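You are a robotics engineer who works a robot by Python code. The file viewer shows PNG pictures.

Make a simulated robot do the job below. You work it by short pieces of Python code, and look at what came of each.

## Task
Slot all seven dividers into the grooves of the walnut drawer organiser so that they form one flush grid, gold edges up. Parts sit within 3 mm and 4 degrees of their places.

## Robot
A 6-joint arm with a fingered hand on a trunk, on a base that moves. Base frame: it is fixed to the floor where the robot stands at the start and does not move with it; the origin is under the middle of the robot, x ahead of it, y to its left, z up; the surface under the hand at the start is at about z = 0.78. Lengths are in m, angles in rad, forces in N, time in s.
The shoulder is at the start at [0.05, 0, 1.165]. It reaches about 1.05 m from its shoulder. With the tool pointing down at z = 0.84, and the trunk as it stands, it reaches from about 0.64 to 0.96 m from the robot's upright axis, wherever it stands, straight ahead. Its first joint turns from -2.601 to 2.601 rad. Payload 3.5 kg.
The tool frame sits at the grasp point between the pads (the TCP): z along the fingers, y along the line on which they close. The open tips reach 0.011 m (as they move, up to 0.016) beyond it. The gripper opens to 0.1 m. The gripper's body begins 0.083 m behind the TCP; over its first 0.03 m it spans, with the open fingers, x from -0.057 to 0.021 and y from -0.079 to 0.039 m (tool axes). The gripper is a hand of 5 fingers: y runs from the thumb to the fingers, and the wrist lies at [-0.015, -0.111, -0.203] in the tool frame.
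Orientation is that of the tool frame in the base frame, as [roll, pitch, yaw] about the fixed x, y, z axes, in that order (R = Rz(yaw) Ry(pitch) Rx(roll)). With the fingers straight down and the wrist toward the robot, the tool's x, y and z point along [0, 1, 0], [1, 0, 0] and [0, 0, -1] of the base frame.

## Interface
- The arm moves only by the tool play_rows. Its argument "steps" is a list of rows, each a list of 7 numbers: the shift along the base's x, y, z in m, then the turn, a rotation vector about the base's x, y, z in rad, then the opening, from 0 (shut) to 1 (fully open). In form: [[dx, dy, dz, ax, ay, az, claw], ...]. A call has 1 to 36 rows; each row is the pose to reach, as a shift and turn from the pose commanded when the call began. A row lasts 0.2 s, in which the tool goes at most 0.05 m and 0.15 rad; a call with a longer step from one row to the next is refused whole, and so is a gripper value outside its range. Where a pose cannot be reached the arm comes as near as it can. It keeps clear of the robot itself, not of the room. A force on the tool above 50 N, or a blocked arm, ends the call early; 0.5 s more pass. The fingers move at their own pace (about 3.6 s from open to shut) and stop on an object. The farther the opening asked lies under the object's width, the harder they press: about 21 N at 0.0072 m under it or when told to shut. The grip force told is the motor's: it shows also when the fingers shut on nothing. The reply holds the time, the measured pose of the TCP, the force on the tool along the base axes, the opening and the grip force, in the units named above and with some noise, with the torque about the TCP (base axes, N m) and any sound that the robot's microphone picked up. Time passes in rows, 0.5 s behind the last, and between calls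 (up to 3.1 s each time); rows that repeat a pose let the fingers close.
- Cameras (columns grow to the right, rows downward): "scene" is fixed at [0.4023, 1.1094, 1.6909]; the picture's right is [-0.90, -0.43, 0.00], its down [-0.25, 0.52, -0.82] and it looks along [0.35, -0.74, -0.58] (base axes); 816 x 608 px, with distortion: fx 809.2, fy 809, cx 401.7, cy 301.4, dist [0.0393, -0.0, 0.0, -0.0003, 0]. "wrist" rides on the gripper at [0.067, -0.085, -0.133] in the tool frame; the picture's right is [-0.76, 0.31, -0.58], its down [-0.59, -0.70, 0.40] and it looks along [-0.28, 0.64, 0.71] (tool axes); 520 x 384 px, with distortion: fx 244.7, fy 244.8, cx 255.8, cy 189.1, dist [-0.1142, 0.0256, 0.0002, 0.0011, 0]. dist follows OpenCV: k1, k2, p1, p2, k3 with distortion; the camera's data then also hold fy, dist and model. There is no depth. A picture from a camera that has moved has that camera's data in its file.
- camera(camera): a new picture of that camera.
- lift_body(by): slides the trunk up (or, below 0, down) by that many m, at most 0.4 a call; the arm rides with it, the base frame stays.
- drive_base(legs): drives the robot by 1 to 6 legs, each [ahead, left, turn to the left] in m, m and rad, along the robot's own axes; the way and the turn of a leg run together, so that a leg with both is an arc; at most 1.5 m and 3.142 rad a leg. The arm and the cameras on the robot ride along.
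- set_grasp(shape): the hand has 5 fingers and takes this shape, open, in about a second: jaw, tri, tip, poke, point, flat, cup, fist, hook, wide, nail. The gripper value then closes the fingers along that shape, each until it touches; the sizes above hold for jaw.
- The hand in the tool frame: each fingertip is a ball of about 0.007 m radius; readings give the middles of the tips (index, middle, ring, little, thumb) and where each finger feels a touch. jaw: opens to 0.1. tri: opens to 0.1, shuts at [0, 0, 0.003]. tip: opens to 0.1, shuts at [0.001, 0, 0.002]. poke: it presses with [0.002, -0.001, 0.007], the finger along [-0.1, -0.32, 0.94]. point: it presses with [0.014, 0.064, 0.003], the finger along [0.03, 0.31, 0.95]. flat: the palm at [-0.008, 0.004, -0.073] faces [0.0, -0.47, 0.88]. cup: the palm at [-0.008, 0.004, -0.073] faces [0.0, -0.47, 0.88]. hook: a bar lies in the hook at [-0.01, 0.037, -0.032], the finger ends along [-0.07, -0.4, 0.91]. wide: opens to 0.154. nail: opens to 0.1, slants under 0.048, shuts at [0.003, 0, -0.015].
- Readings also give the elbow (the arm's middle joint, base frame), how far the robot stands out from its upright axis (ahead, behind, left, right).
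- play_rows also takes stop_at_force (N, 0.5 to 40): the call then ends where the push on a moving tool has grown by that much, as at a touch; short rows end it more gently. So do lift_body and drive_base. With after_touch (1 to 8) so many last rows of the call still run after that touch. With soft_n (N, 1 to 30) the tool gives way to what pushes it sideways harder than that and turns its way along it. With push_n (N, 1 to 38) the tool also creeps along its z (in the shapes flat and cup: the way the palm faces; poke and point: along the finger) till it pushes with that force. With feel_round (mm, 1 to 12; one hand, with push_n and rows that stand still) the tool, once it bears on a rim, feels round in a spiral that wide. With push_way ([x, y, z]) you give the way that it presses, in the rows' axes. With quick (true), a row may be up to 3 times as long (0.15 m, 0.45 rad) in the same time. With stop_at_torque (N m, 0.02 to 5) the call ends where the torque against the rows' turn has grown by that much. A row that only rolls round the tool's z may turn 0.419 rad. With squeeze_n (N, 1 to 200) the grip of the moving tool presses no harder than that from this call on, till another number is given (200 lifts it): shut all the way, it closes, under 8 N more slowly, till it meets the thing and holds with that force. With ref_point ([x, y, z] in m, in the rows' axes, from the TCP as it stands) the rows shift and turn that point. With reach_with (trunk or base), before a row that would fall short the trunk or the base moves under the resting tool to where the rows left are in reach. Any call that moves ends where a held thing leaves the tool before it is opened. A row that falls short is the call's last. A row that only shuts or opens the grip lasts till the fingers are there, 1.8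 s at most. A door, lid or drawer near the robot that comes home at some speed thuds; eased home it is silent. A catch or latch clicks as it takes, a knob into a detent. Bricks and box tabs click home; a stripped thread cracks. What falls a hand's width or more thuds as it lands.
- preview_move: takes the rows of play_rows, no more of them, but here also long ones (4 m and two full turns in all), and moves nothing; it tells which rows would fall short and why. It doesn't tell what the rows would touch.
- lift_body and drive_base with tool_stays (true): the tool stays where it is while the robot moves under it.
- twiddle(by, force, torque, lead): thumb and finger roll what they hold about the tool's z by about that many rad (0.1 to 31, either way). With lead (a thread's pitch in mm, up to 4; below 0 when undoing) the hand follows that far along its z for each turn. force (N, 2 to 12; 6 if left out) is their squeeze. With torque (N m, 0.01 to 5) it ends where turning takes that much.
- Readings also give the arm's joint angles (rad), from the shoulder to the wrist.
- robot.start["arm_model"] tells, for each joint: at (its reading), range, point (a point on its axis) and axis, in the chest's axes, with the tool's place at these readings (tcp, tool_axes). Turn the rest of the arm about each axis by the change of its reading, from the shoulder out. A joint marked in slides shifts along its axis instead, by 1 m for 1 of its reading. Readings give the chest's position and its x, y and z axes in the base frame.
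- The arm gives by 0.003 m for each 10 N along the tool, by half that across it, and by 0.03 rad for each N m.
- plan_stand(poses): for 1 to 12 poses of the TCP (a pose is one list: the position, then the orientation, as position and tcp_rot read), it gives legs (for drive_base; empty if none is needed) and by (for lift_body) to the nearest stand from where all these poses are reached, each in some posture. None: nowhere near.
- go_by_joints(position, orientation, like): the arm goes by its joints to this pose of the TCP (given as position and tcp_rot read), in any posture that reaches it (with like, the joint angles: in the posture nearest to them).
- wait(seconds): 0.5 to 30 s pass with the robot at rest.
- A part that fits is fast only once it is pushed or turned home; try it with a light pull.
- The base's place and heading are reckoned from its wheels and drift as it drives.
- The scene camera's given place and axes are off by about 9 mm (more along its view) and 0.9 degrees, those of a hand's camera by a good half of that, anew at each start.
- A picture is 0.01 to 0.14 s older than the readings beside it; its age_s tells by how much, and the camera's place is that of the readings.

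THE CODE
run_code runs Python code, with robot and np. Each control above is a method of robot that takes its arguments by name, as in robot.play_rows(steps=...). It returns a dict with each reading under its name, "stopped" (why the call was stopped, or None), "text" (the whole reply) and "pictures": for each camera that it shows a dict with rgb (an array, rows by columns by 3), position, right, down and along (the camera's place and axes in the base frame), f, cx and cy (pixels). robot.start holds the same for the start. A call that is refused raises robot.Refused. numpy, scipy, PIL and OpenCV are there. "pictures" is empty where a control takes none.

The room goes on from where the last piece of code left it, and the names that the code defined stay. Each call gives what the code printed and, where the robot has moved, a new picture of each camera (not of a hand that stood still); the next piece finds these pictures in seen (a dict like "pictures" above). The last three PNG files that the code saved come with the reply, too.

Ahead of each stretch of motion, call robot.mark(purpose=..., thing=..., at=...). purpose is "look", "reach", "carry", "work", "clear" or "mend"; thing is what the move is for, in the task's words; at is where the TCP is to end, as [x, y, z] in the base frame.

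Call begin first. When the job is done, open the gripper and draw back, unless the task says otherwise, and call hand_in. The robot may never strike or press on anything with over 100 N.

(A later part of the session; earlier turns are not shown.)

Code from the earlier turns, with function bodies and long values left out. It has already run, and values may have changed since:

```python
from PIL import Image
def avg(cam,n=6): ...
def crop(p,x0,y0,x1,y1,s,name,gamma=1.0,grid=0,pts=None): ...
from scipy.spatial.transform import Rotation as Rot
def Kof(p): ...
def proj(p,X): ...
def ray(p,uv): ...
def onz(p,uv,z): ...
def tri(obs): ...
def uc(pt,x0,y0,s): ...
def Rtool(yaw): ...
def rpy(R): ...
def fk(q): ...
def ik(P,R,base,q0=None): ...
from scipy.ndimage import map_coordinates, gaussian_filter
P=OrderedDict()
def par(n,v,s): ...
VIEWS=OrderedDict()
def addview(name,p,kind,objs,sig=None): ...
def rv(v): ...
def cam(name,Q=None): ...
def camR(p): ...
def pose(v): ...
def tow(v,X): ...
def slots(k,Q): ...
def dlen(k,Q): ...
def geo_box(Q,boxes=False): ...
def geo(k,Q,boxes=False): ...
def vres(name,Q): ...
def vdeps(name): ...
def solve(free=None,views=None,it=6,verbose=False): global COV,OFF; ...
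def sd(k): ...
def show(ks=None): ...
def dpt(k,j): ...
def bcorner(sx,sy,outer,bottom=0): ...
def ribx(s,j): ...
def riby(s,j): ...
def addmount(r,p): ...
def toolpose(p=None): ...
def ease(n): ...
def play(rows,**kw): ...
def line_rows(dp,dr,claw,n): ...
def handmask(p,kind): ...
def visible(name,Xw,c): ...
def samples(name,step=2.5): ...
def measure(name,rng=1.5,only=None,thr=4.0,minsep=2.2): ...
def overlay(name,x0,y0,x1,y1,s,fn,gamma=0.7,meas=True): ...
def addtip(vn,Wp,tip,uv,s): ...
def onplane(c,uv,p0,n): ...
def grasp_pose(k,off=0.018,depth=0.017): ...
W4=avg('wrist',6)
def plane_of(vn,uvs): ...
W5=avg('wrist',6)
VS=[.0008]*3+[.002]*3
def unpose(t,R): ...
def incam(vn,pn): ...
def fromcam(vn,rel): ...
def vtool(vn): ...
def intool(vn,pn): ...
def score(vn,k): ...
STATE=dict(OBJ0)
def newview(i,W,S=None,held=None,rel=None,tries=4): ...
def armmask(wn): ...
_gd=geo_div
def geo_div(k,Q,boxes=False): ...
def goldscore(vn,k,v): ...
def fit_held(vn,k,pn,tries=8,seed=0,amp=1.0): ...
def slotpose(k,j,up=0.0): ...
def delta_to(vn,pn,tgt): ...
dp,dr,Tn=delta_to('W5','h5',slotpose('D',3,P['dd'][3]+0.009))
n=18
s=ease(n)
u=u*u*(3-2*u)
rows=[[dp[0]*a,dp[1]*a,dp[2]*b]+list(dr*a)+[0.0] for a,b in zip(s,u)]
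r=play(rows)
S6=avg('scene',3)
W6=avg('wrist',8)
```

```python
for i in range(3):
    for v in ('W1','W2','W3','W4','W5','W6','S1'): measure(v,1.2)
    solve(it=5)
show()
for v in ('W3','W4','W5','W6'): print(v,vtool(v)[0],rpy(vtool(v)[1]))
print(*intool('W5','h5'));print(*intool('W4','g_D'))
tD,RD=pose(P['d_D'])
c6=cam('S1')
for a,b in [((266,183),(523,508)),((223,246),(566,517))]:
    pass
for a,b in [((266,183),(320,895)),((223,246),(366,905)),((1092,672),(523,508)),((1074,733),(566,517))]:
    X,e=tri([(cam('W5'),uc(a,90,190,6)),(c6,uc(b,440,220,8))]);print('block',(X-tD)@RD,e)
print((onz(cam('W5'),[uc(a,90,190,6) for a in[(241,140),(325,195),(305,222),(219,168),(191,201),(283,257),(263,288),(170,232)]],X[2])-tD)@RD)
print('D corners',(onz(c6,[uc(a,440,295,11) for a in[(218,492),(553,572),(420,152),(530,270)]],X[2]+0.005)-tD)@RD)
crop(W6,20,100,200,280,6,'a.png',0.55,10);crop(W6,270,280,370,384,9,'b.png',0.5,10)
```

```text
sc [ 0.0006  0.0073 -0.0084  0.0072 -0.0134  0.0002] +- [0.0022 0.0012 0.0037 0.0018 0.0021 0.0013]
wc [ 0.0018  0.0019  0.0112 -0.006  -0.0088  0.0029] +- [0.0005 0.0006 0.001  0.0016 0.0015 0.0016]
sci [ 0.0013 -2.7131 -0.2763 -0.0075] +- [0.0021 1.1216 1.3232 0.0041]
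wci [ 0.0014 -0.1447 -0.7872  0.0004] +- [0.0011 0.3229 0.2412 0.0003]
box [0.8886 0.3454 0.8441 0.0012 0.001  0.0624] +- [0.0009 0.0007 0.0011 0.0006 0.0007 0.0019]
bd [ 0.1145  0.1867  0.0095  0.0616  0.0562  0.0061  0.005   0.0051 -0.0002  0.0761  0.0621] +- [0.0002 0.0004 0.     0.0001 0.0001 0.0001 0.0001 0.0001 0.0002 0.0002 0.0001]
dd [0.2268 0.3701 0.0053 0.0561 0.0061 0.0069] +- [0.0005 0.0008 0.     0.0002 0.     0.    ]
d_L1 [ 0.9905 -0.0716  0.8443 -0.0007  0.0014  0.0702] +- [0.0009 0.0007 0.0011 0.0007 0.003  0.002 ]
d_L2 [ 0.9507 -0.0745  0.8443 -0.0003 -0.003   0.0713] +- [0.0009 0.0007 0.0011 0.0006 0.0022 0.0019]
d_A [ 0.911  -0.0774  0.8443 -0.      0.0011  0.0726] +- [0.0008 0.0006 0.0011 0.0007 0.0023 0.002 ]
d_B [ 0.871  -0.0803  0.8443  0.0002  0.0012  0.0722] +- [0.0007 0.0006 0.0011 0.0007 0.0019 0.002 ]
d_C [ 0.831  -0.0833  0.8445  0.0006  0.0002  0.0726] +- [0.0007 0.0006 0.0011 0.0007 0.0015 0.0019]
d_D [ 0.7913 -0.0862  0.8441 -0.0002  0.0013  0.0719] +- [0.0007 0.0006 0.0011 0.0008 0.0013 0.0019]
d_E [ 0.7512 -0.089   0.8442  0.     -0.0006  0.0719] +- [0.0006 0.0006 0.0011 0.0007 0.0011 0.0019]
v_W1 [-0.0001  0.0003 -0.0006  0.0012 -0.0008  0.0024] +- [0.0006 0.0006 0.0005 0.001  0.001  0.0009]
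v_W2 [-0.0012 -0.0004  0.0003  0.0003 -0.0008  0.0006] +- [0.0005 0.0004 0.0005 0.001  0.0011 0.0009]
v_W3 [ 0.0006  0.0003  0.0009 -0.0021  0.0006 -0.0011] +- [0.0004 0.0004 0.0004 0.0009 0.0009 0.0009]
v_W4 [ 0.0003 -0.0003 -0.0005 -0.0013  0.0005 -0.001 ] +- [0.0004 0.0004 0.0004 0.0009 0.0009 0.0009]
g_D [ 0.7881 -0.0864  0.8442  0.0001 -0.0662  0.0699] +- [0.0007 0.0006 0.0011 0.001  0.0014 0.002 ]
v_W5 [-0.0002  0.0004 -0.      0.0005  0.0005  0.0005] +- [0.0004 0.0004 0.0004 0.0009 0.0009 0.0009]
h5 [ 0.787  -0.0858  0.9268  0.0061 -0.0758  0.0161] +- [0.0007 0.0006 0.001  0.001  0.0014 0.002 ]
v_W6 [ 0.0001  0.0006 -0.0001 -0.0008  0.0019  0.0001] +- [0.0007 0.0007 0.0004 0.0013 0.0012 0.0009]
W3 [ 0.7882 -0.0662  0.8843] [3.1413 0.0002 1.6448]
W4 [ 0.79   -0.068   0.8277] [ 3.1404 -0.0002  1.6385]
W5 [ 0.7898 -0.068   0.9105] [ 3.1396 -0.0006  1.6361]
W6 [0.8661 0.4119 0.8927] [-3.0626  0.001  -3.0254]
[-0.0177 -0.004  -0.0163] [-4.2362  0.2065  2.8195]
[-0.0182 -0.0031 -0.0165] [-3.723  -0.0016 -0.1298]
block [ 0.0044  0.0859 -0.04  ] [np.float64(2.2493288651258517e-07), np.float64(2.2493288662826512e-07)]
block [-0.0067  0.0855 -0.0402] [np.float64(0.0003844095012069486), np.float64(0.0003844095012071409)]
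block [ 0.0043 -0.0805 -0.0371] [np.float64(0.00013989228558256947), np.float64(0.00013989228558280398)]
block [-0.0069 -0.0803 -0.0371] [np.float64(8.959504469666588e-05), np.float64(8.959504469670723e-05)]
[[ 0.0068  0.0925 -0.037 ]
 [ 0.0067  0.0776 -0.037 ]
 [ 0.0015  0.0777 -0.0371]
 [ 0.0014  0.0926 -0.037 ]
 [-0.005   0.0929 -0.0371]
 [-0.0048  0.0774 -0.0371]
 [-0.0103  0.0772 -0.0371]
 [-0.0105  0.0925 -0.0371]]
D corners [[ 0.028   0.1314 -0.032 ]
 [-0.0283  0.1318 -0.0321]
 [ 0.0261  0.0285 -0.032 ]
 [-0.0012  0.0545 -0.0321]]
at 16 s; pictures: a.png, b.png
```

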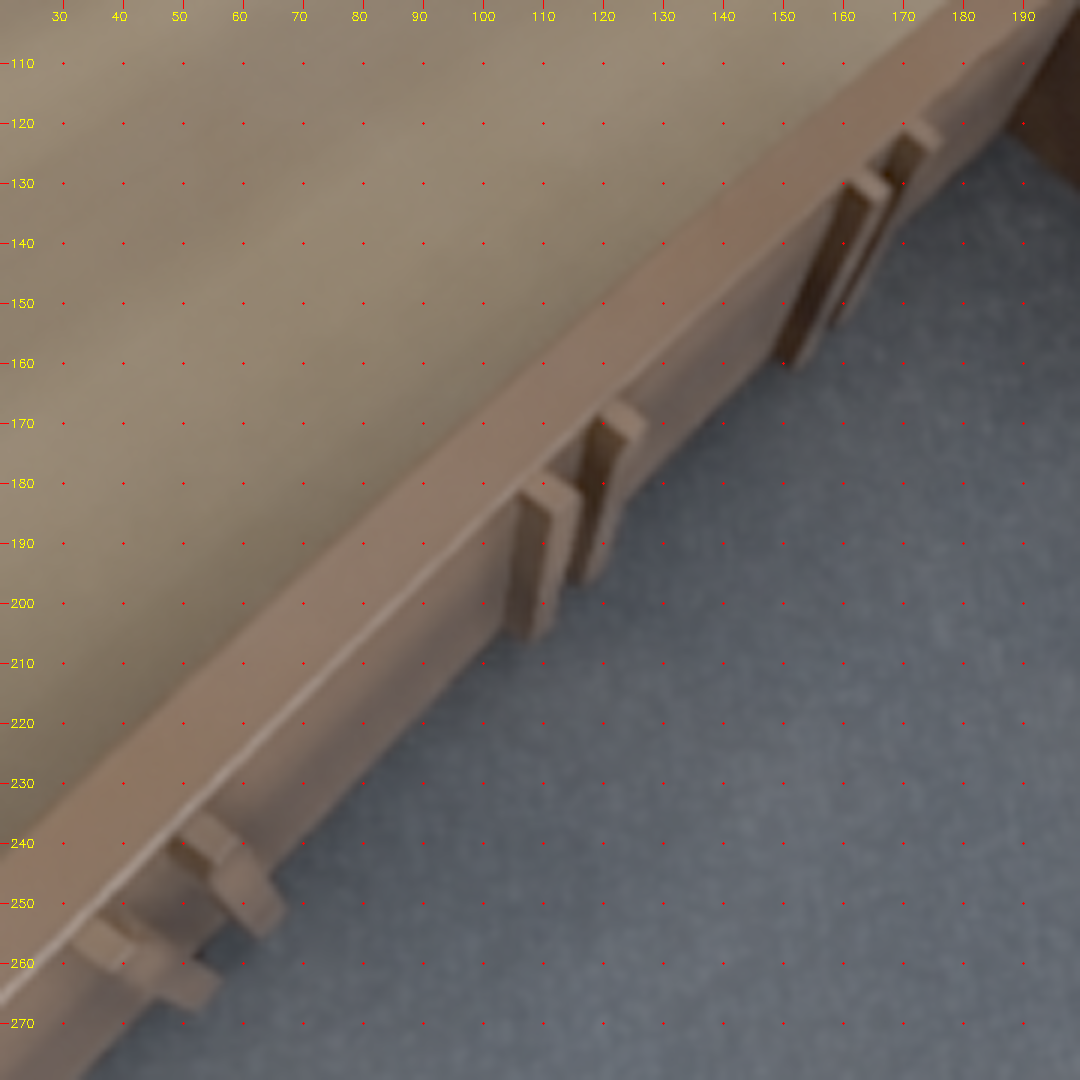

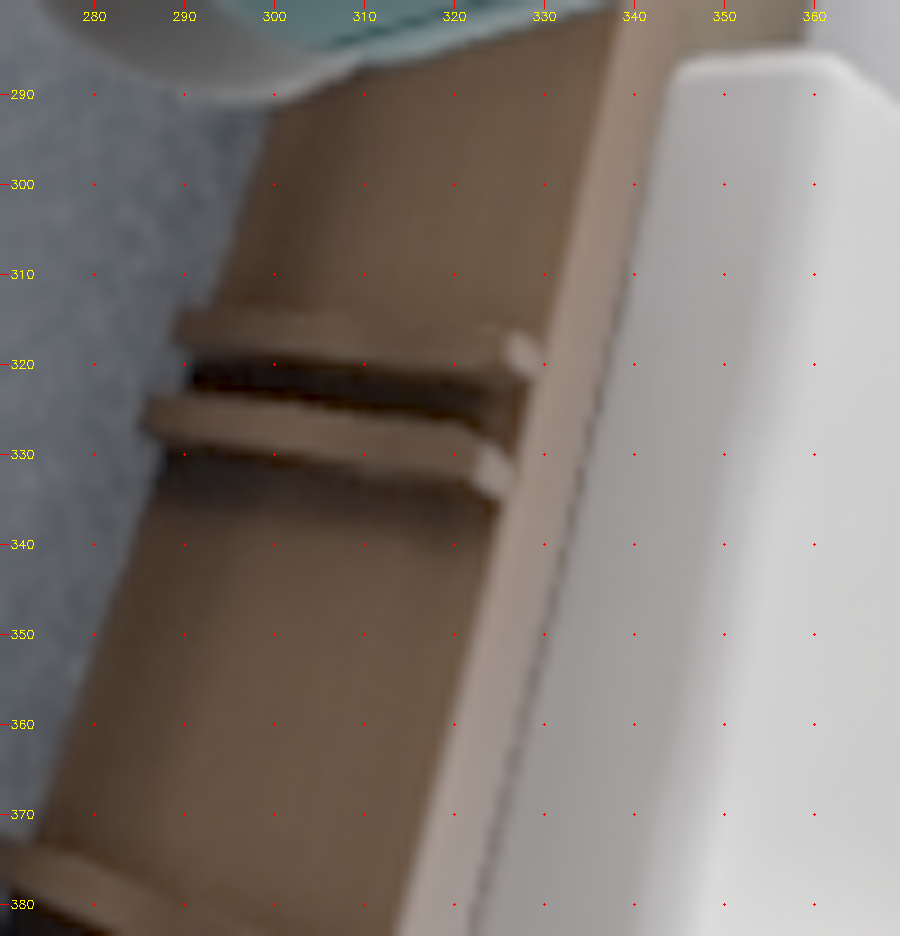

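```python
def flow(dp,dr,claw,n,zparts=None):
    s=ease(n);k=np.arange(1,n+1)
    if zparts is None: z=dp[2]*s
    else:
        z=np.zeros(n)
        for a,b,d in zparts:
            u=np.clip((k-a)/(b-a),0,1);z+=d*u*u*(3-2*u)
    return [[dp[0]*a,dp[1]*a,b]+list(np.array(dr)*a)+[claw] for a,b in zip(s,z)]
T,R=vtool('W6');G,RG=grasp_pose('A')
dp=G+[0,0,0.042]-T;dr=Rot.from_matrix(RG@R.T).as_rotvec()
robot.mark(purpose='reach',thing='second short divider with top slots',at=[float(x) for x in G])
r=play(flow(dp,dr,0.15,18,[(11,18,dp[2])]),squeeze_n=200)
S7=avg('scene',3);W7=avg('wrist',8)
par('e_E',P['d_E']+[-0.0036,0,0,0,-0.065,0],np.array([.003,.003,.001,.002,.03,.01]));STATE['E']='e_E'
par('f_D',np.r_[tD+RD@np.array([-0.027,0.012,-0.0395]),0,-np.pi/2,0.06],np.array([.01,.01,.005,.01,.01,.05]));STATE['D']='f_D'
newview(7,W7,S7)
overlay('W7',0,0,420,384,3,'a.png');overlay('S7',400,220,560,370,7,'b.png')
```

```text
time_s: 19.8
position: [0.9107, -0.0611, 0.8691]
tcp_rot: [3.135, -0.001, 1.639]
ft_force: [0.1, -0.7, -0.5]
torque: [0.02, -0.01, 0.03]
finger_gap: 0.0144
gripper_force: 0.1
fingertips: [[0.0059, 0.014, 0.0044], [-0.0103, 0.0149, 0.0046], [-0.0287, 0.0148, 0.0005], [-0.0428, 0.0195, -0.0113], [-0.0003, -0.0161, 0.0028]]
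joint angles: [0.36, 1.433, 0.0, 0.201, 0.337, -0.857, -0.569]
joints allow a turn about the tool's z of: [2.269, -1.396]
stopped: None
tool [ 0.9104 -0.0615  0.8693] [ 3.1374 -0.0023  1.6393]
v_W7 [ 0.0008 -0.0001 -0.0012 -0.0011  0.0029  0.0012] +- [0.     0.0001 0.     0.0002 0.0003 0.0001]
at 20 s; pictures: scene, wrist, a.png, b.png
```

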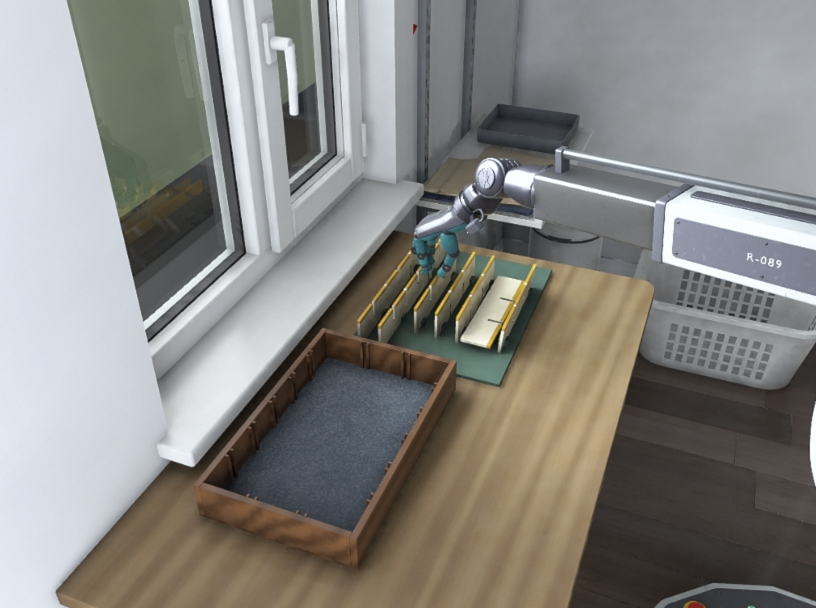

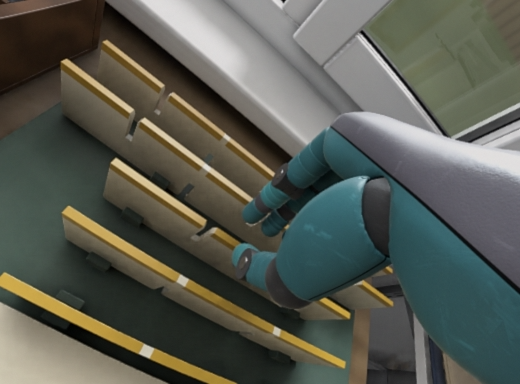

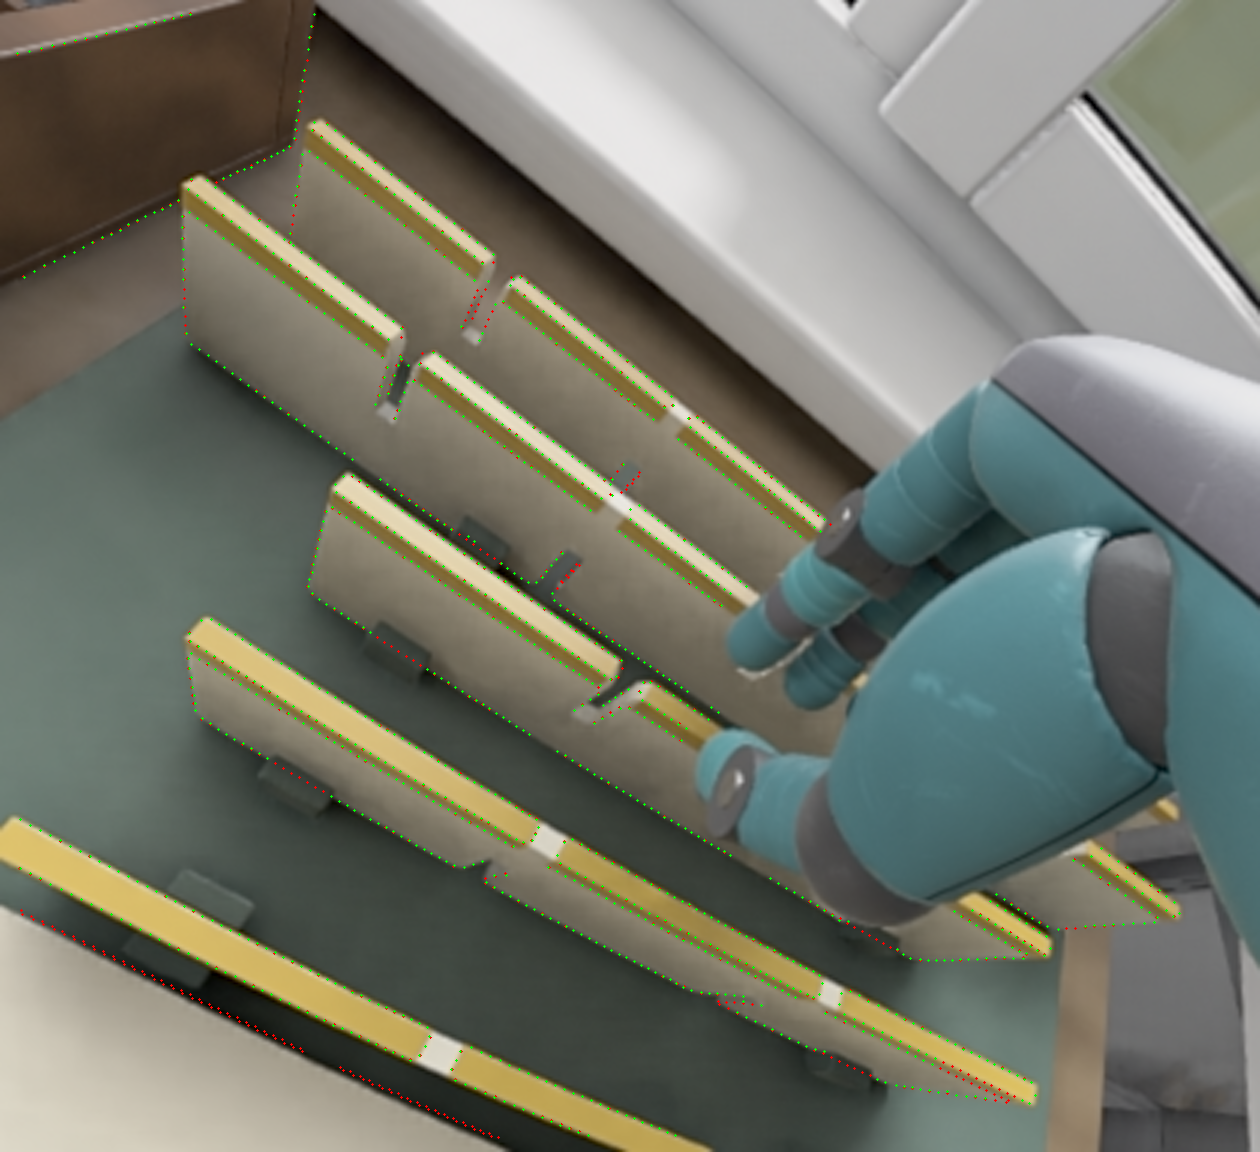

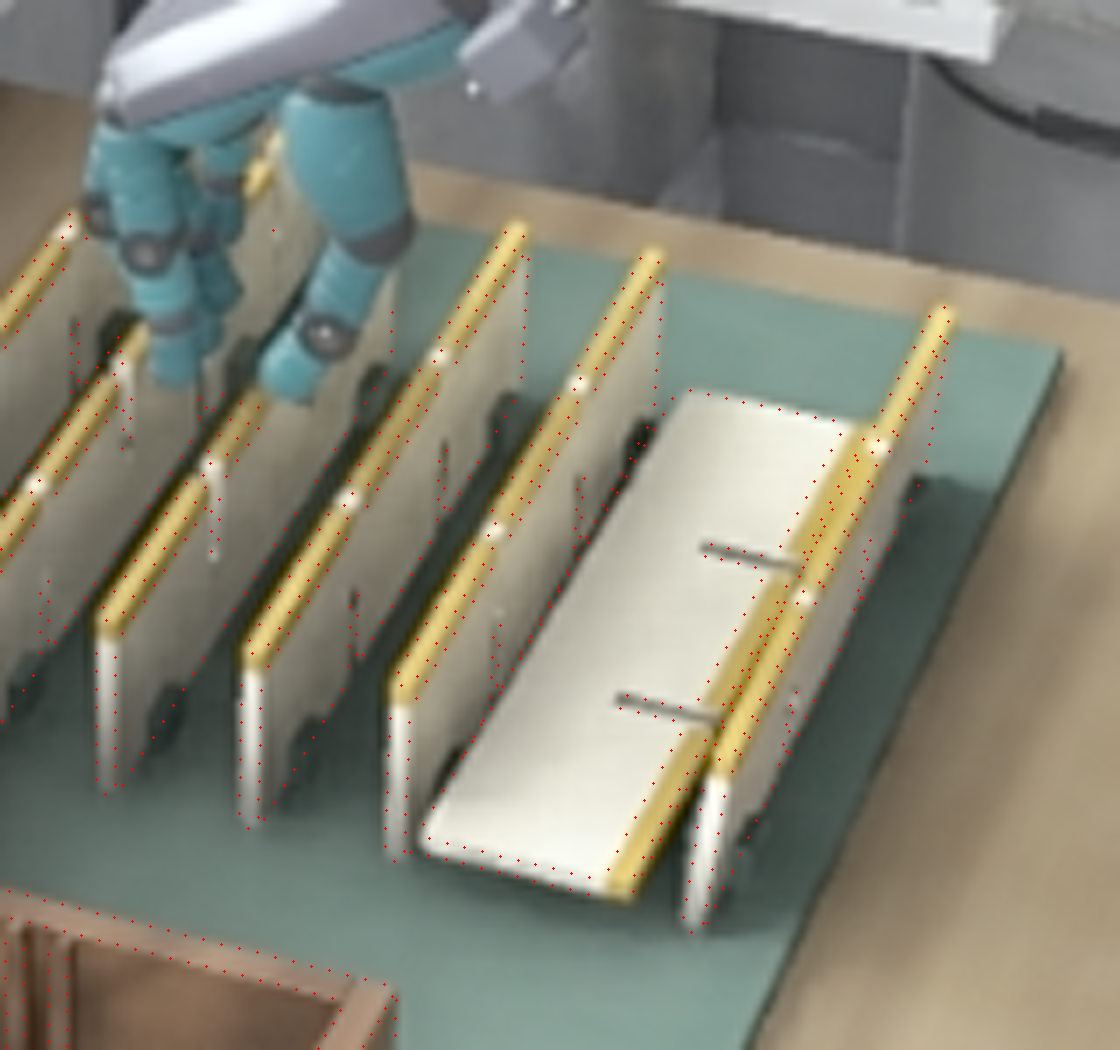

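```python
def grasp_pose(k,off=0.018,depth=0.018,pn=None):
    v=P[pn or 'd_'+k];R=Rtool(v[5]);return v[:3]+R@np.array([off,0.0015,depth]),R
T,R=vtool('W7');G,RG=grasp_pose('A');print(T,G)
rows=line_rows(G-T,Rot.from_matrix(RG@R.T).as_rotvec(),0.15,6)
rows.append(rows[-1][:6]+[0.0])
r=play(rows)
Wa=avg('wrist',4)
for i in range(2):
    r=robot.wait(seconds=1.0);print([r.get(k) for k in('time_s','gripper_force','finger_gap','ft_force','torque')]);print(r['fingertips']);print(r.get('touch'))
S8=avg('scene',3);W8=avg('wrist',6)
addview('tmp',W8,'wrist',STATE,VS);rel=incam('tmp','d_A');del VIEWS['tmp'],P['v_tmp']
newview(8,W8,S8,'A',rel,3)
overlay('W8',0,0,420,384,3,'a.png')
```

```text
[ 0.9108 -0.0616  0.8679] [ 0.9111 -0.0594  0.8263]
time_s: 23.0
position: [0.9095, -0.0588, 0.8266]
tcp_rot: [3.135, 0.0, 1.639]
ft_force: [-0.1, -1.1, 0.1]
torque: [0.02, 0.01, 0.07]
finger_gap: 0.0001
gripper_force: 21.2
fingertips: [[0.0078, 0.0065, 0.002], [-0.01, 0.0061, 0.0041], [-0.0275, 0.006, 0.0005], [-0.0417, 0.0233, -0.0113], [0.001, -0.0092, 0.0018]]
touch: [[0.0086, 0.0009, 0.0017], [-0.0096, 0.002, 0.004], [-0.0276, 0.0013, 0.0005], -, [0.0013, -0.0036, 0.003]]
joint angles: [0.354, 1.372, 0.0, 0.208, 0.353, -0.798, -0.593]
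joints allow a turn about the tool's z of: [2.269, -1.222]
stopped: None
tool [ 0.9112 -0.0579  0.8255] [ 3.1386 -0.0006  1.6402]
[24.0, 20.9, 0.0001, [-0.7, -1.0, 0.0], [-0.01, -0.03, 0.05]]
[[0.0078, 0.0065, 0.002], [-0.01, 0.0061, 0.0041], [-0.0276, 0.0069, 0.0004], [-0.0435, 0.0178, -0.0106], [0.001, -0.0083, 0.0019]]
[[0.0081, 0.0015, 0.0022], [-0.0106, 0.0017, 0.0047], [-0.0268, 0.0009, 0.0005], None, [0.0005, -0.0037, 0.0026]]
[25.0, 20.8, 0.0001, [-0.3, 0.5, 0.5], [0.0, -0.03, 0.14]]
[[0.0063, 0.006, 0.0025], [-0.0126, 0.0059, 0.0027], [-0.0271, 0.0064, 0.0004], [-0.0435, 0.0178, -0.0106], [0.0, -0.0085, 0.0018]]
[[0.006, 0.0014, 0.0017], [-0.0125, 0.002, 0.0032], [-0.0273, 0.0007, 0.0001], None, [0.0005, -0.0035, 0.0022]]
5.58 5.58 5.58 5.58 
v_W8 [ 0.0002 -0.0012  0.001   0.0002  0.0019 -0.0005] +- [0.     0.     0.     0.0003 0.0002 0.0001]
h8 [ 0.9112 -0.0774  0.8445  0.0035  0.0054  0.0664] +- [0.0001 0.     0.0001 0.0008 0.0008 0.0005]
in tool [-0.0186 -0.0012 -0.018 ] [0.3803 0.157  0.1644]
at 25 s; pictures: scene, wrist, a.png
```

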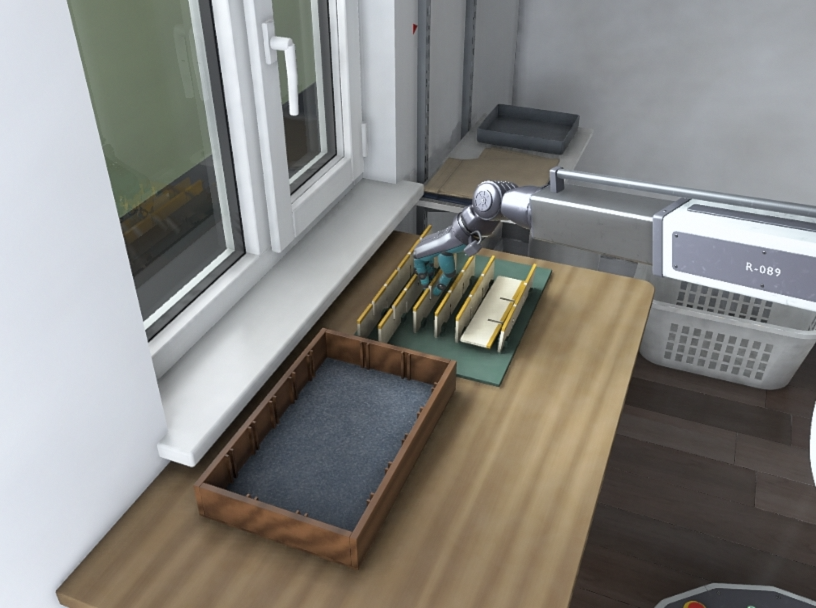

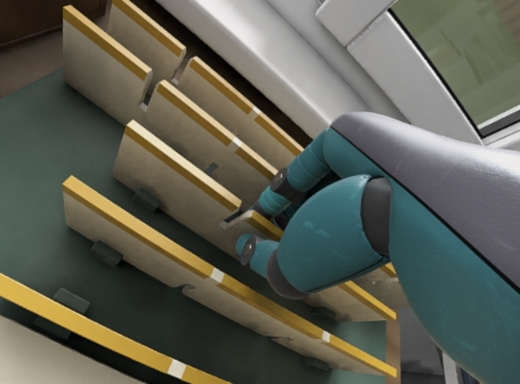

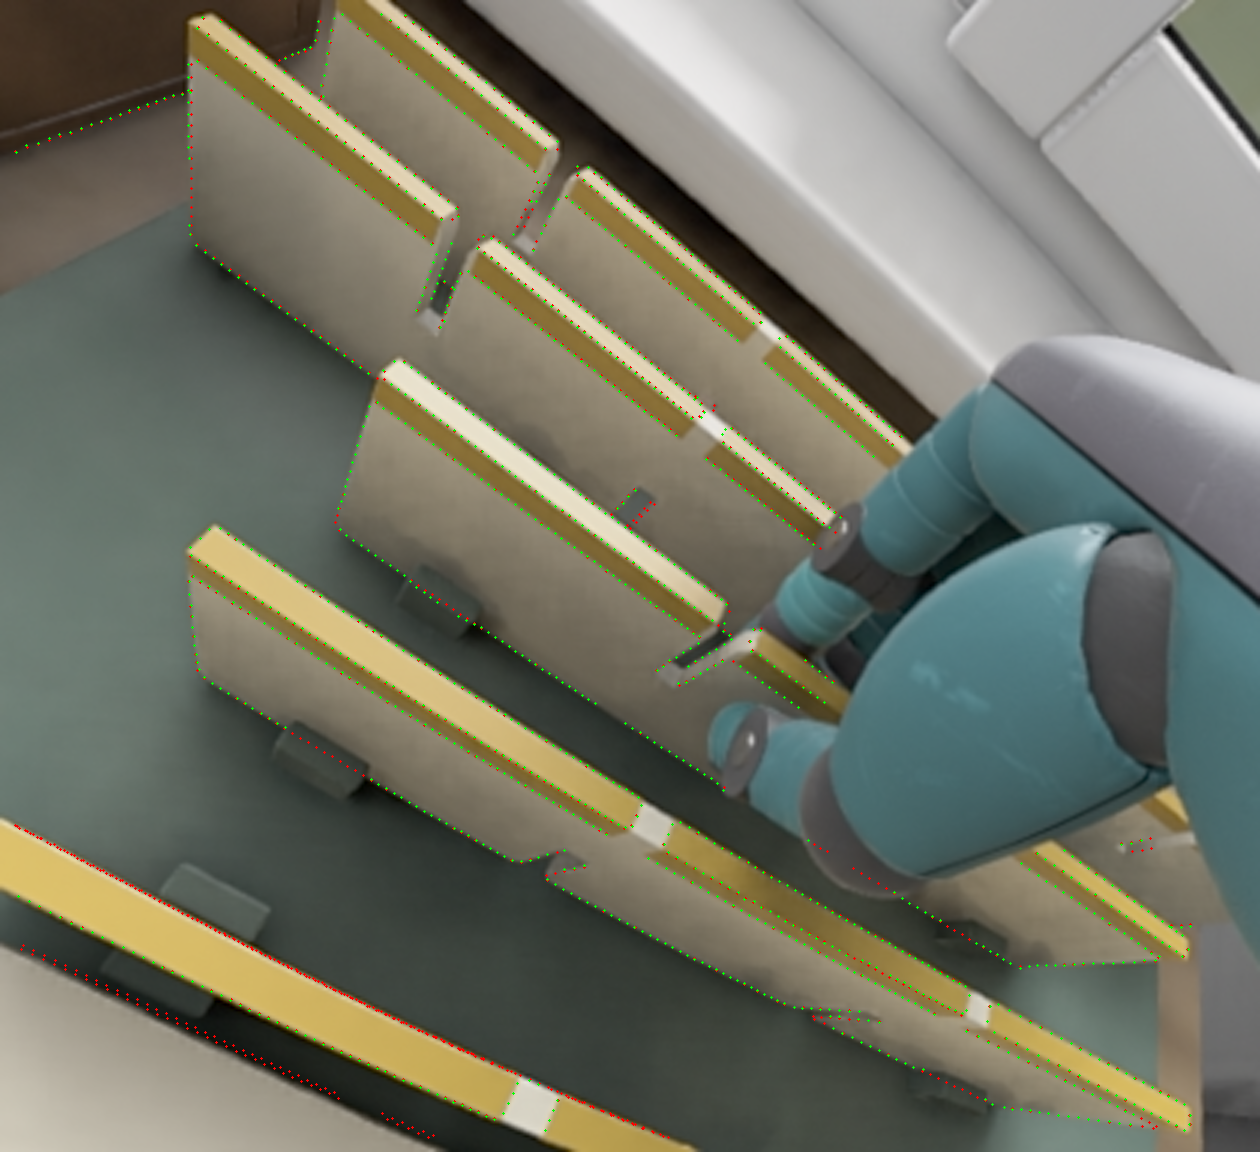

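```python
robot.mark(purpose='carry',thing='second short divider with top slots',at=[0.868,0.408,0.827])
for i in range(3):
    r=play(line_rows([0,0,0.003],[0,0,0],0.0,2))
W9=avg('wrist',6)
newview(9,W9,None,'A',incam('W8','h8'),3)
```

```text
time_s: 26.0
position: [0.9099, -0.0597, 0.8289]
tcp_rot: [3.139, -0.001, 1.641]
ft_force: [-0.6, 0.2, -0.5]
torque: [0.06, -0.02, 0.09]
finger_gap: 0.0002
gripper_force: 21.0
fingertips: [[0.0052, 0.0056, 0.0017], [-0.0126, 0.0059, 0.0027], [-0.0271, 0.0064, 0.0004], [-0.0436, 0.0176, -0.0113], [-0.0009, -0.0093, 0.002]]
touch: [[0.006, 0.0005, 0.0018], [-0.0123, 0.0006, 0.0033], [-0.0272, 0.0013, 0.0001], -, [-0.0009, -0.0039, 0.0023]]
joint angles: [0.354, 1.375, 0.0, 0.206, 0.353, -0.803, -0.592]
joints allow a turn about the tool's z of: [2.269, -1.222]
stopped: None
tool [ 0.911  -0.0581  0.8304] [ 3.1384 -0.0003  1.6425]
time_s: 26.9
position: [0.9105, -0.0591, 0.8319]
tcp_rot: [3.137, 0.0, 1.638]
ft_force: [0.0, -0.7, -0.6]
torque: [-0.02, 0.0, 0.04]
finger_gap: 0.0001
gripper_force: 20.6
fingertips: [[0.0097, 0.0053, 0.003], [-0.0123, 0.0047, 0.0036], [-0.0271, 0.0064, 0.0004], [-0.0431, 0.0166, -0.011], [0.0014, -0.0087, 0.0031]]
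touch: [[0.0099, 0.001, 0.002], [-0.0118, 0.0002, 0.0028], [-0.0269, 0.0016, 0.0007], -, [0.0008, -0.0041, 0.003]]
joint angles: [0.354, 1.381, 0.0, 0.206, 0.349, -0.806, -0.586]
joints allow a turn about the tool's z of: [2.269, -1.222]
stopped: None
tool [ 0.9108 -0.0595  0.8328] [ 3.1382 -0.0016  1.6399]
time_s: 27.8
position: [0.9104, -0.0602, 0.8349]
tcp_rot: [3.138, 0.0, 1.64]
ft_force: [-0.5, -0.9, -0.6]
torque: [0.0, 0.01, 0.09]
finger_gap: 0.0013
gripper_force: 21.0
fingertips: [[0.005, 0.0051, 0.0018], [-0.012, 0.0065, 0.0033], [-0.0271, 0.0064, 0.0004], [-0.0427, 0.015, -0.0113], [0.0014, -0.0087, 0.0031]]
touch: [[0.0051, 0.0012, 0.0008], [-0.0126, 0.0007, 0.0031], [-0.0271, 0.0, 0.0004], -, [0.0008, -0.0044, 0.0036]]
joint angles: [0.354, 1.384, 0.0, 0.206, 0.349, -0.81, -0.588]
joints allow a turn about the tool's z of: [2.269, -1.222]
stopped: None
tool [ 0.9097 -0.0595  0.8358] [3.1398 0.0018 1.6426]
5.58 5.58 5.42 5.58 
v_W9 [ 0.0013  0.0003 -0.001   0.002   0.0006 -0.002 ] +- [0.     0.     0.     0.0002 0.0002 0.0001]
h9 [ 0.9103 -0.0766  0.8529 -0.0059 -0.013   0.0663] +- [0.0001 0.     0.0001 0.0007 0.0008 0.0005]
in tool [-0.0174 -0.0018 -0.0183] [-0.663  -0.3528  0.2016]
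at 28 s; pictures: scene, wrist
```

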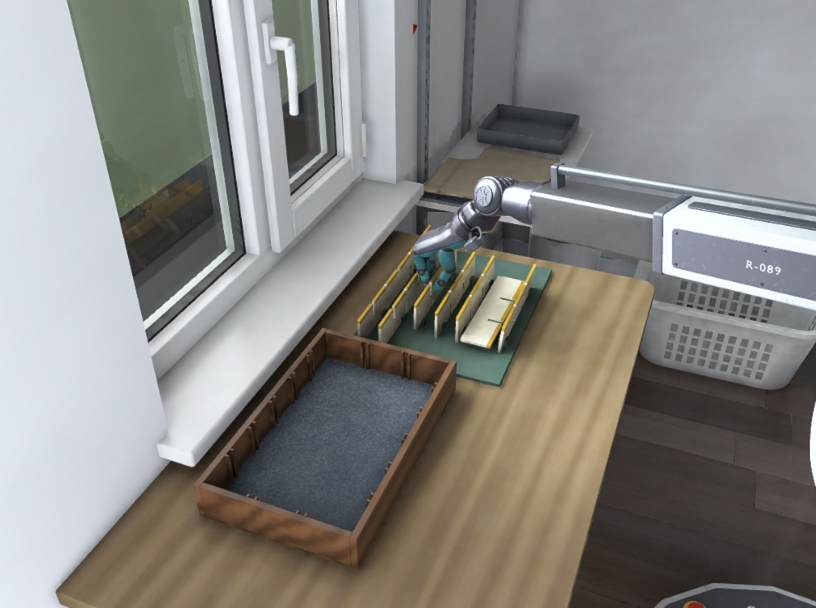

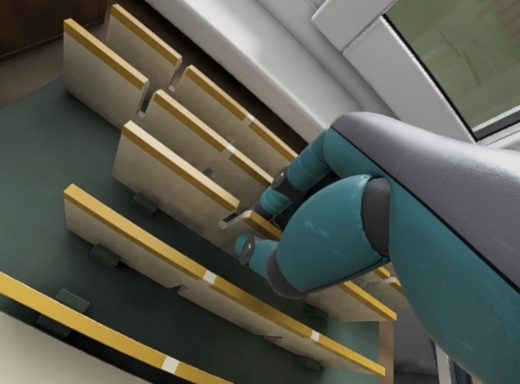

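```python
ps=[robot.camera(camera='wrist')['pictures']['wrist'] for i in range(16)]
print([p['age_s'] for p in ps])
A=np.array([gaussian_filter(p['rgb'].astype(float).mean(2),1) for p in ps])
Image.fromarray(np.clip(A.std(0)*25,0,255).astype(np.uint8)).resize((1040,768)).save('a.png')
im=np.hstack([w['flt'][150:290,200:310] for w in (W4,W5,Wa,W8,W9)])
crop(im,0,0,550,140,3,'b.png',0.7)
```

```text
[0.054, 0.054, 0.054, 0.054, 0.054, 0.054, 0.054, 0.054, 0.054, 0.054, 0.054, 0.054, 0.054, 0.054, 0.054, 0.054]
at 28 s; pictures: a.png, b.png
```

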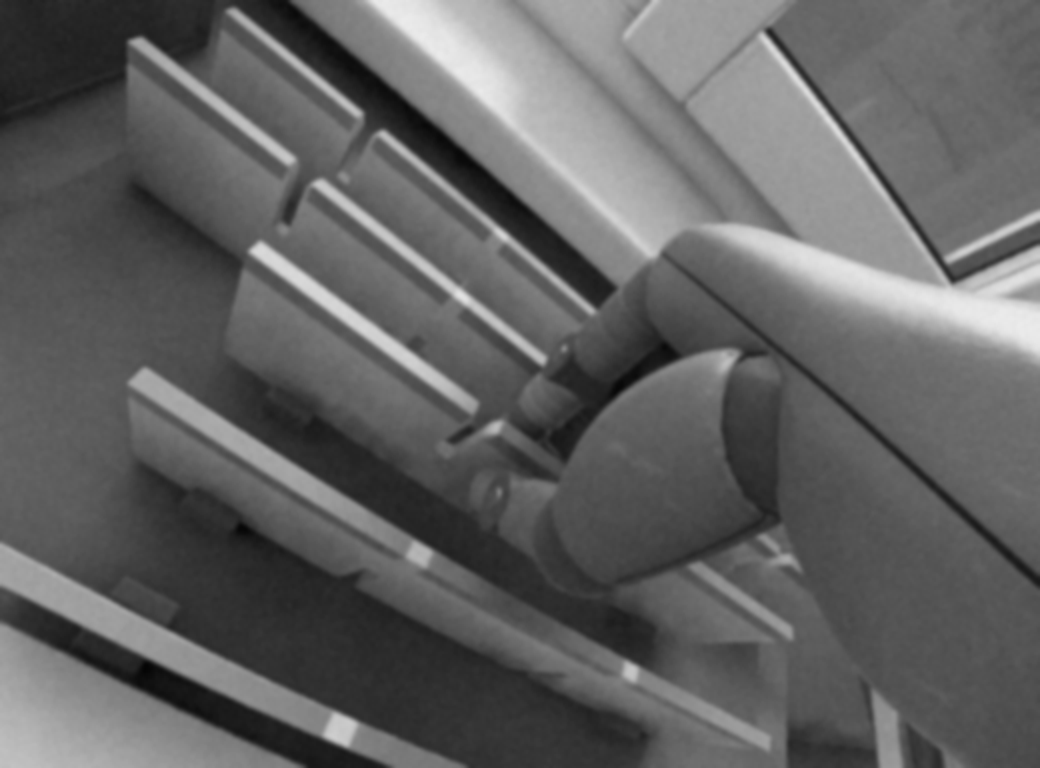

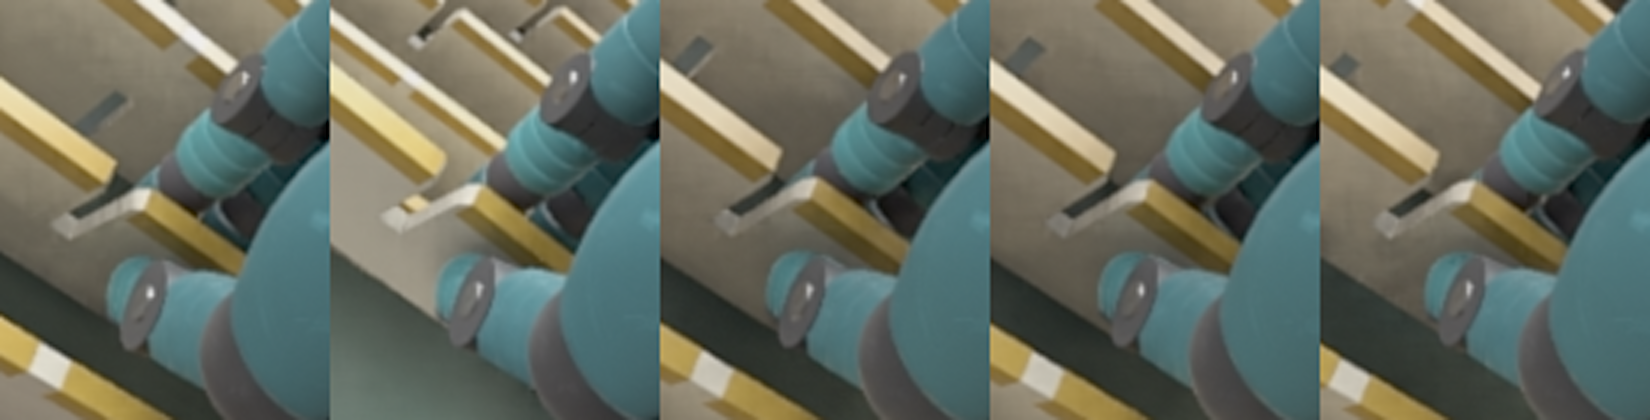

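```python
def sm(k,a,b):
    u=np.clip((k-a)/(b-a),0,1);return u*u*(3-2*u)
def carry_rows(dp,dr,lift,claw,nl=7,nm=18,ov=2,nd=6):
    n=nl-ov+nm;k=np.arange(1,n+1);s=sm(k,nl-ov,n)
    z=lift*sm(k,0,nl)+(dp[2]-lift)*sm(k,n-nd,n)
    return [[dp[0]*a,dp[1]*a,b]+list(np.array(dr)*a)+[claw] for a,b in zip(s,z)]
def predicted(vn,pn,yaw):
    T,R=vtool(vn);t,Ro=pose(P[pn]);Q=rv(R[:,2]*yaw);par('pred',unpose(T+Q@(t-T),Q@Ro),1.0);return 'pred'
dp,dr,Tn=delta_to('W9',predicted('W9','h9',0.035),slotpose('A',3,P['dd'][3]+0.008));print(dp,dr,Tn)
del STATE['A']
robot.mark(purpose='carry',thing='short divider with top slots into the fourth grooves',at=[float(Tn[0]),float(Tn[1]),0.827])
r=play(carry_rows(dp,dr,0.075,0.0))
S10=avg('scene',3);W10=avg('wrist',8)
newview(10,W10,S10,'A',incam('W9','h9'),6)
overlay('W10',0,0,420,384,3,'a.png');overlay('S10',190,300,470,580,4,'b.png')
```

```text
[-0.0437  0.4668  0.0555] [-0.0046  0.0145  1.6019] [0.8672 0.4077 0.8902]
time_s: 33.0
position: [0.8681, 0.4082, 0.891]
tcp_rot: [-3.132, -0.004, -3.044]
ft_force: [1.0, -0.2, -1.3]
torque: [0.03, 0.01, -0.01]
finger_gap: 0.0001
gripper_force: 21.3
fingertips: [[0.005, 0.0051, 0.0018], [-0.0113, 0.0039, 0.004], [-0.0269, 0.0039, -0.0013], [-0.042, 0.0075, -0.0122], [-0.0013, -0.0091, 0.0023]]
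touch: [[0.0059, 0.0013, 0.0014], [-0.0111, 0.0006, 0.0037], [-0.0266, -0.0016, -0.0004], -, [-0.001, -0.0052, 0.0029]]
joint angles: [-0.201, 1.477, 0.0, 0.265, 0.642, -1.436, -1.538]
joints allow a turn about the tool's z of: [3.491, -0.698]
stopped: None
tool [0.8675 0.4087 0.8907] [-3.1343 -0.0061 -3.0432]
2.09 4.72 3.58 5.0 5.0 4.76 5.0 
v_W10 [-0.0002  0.0003  0.0004  0.0011  0.0003 -0.0019] +- [0.0002 0.0002 0.0001 0.0008 0.0006 0.0003]
h10 [ 0.8872  0.4063  0.9086 -0.0045 -0.0572  1.5723] +- [0.0001 0.0001 0.0001 0.001  0.001  0.0005]
in tool [-0.0193 -0.0047 -0.0175] [-3.6323 -0.754   5.4346]
at 33 s; pictures: scene, wrist, a.png, b.png
```

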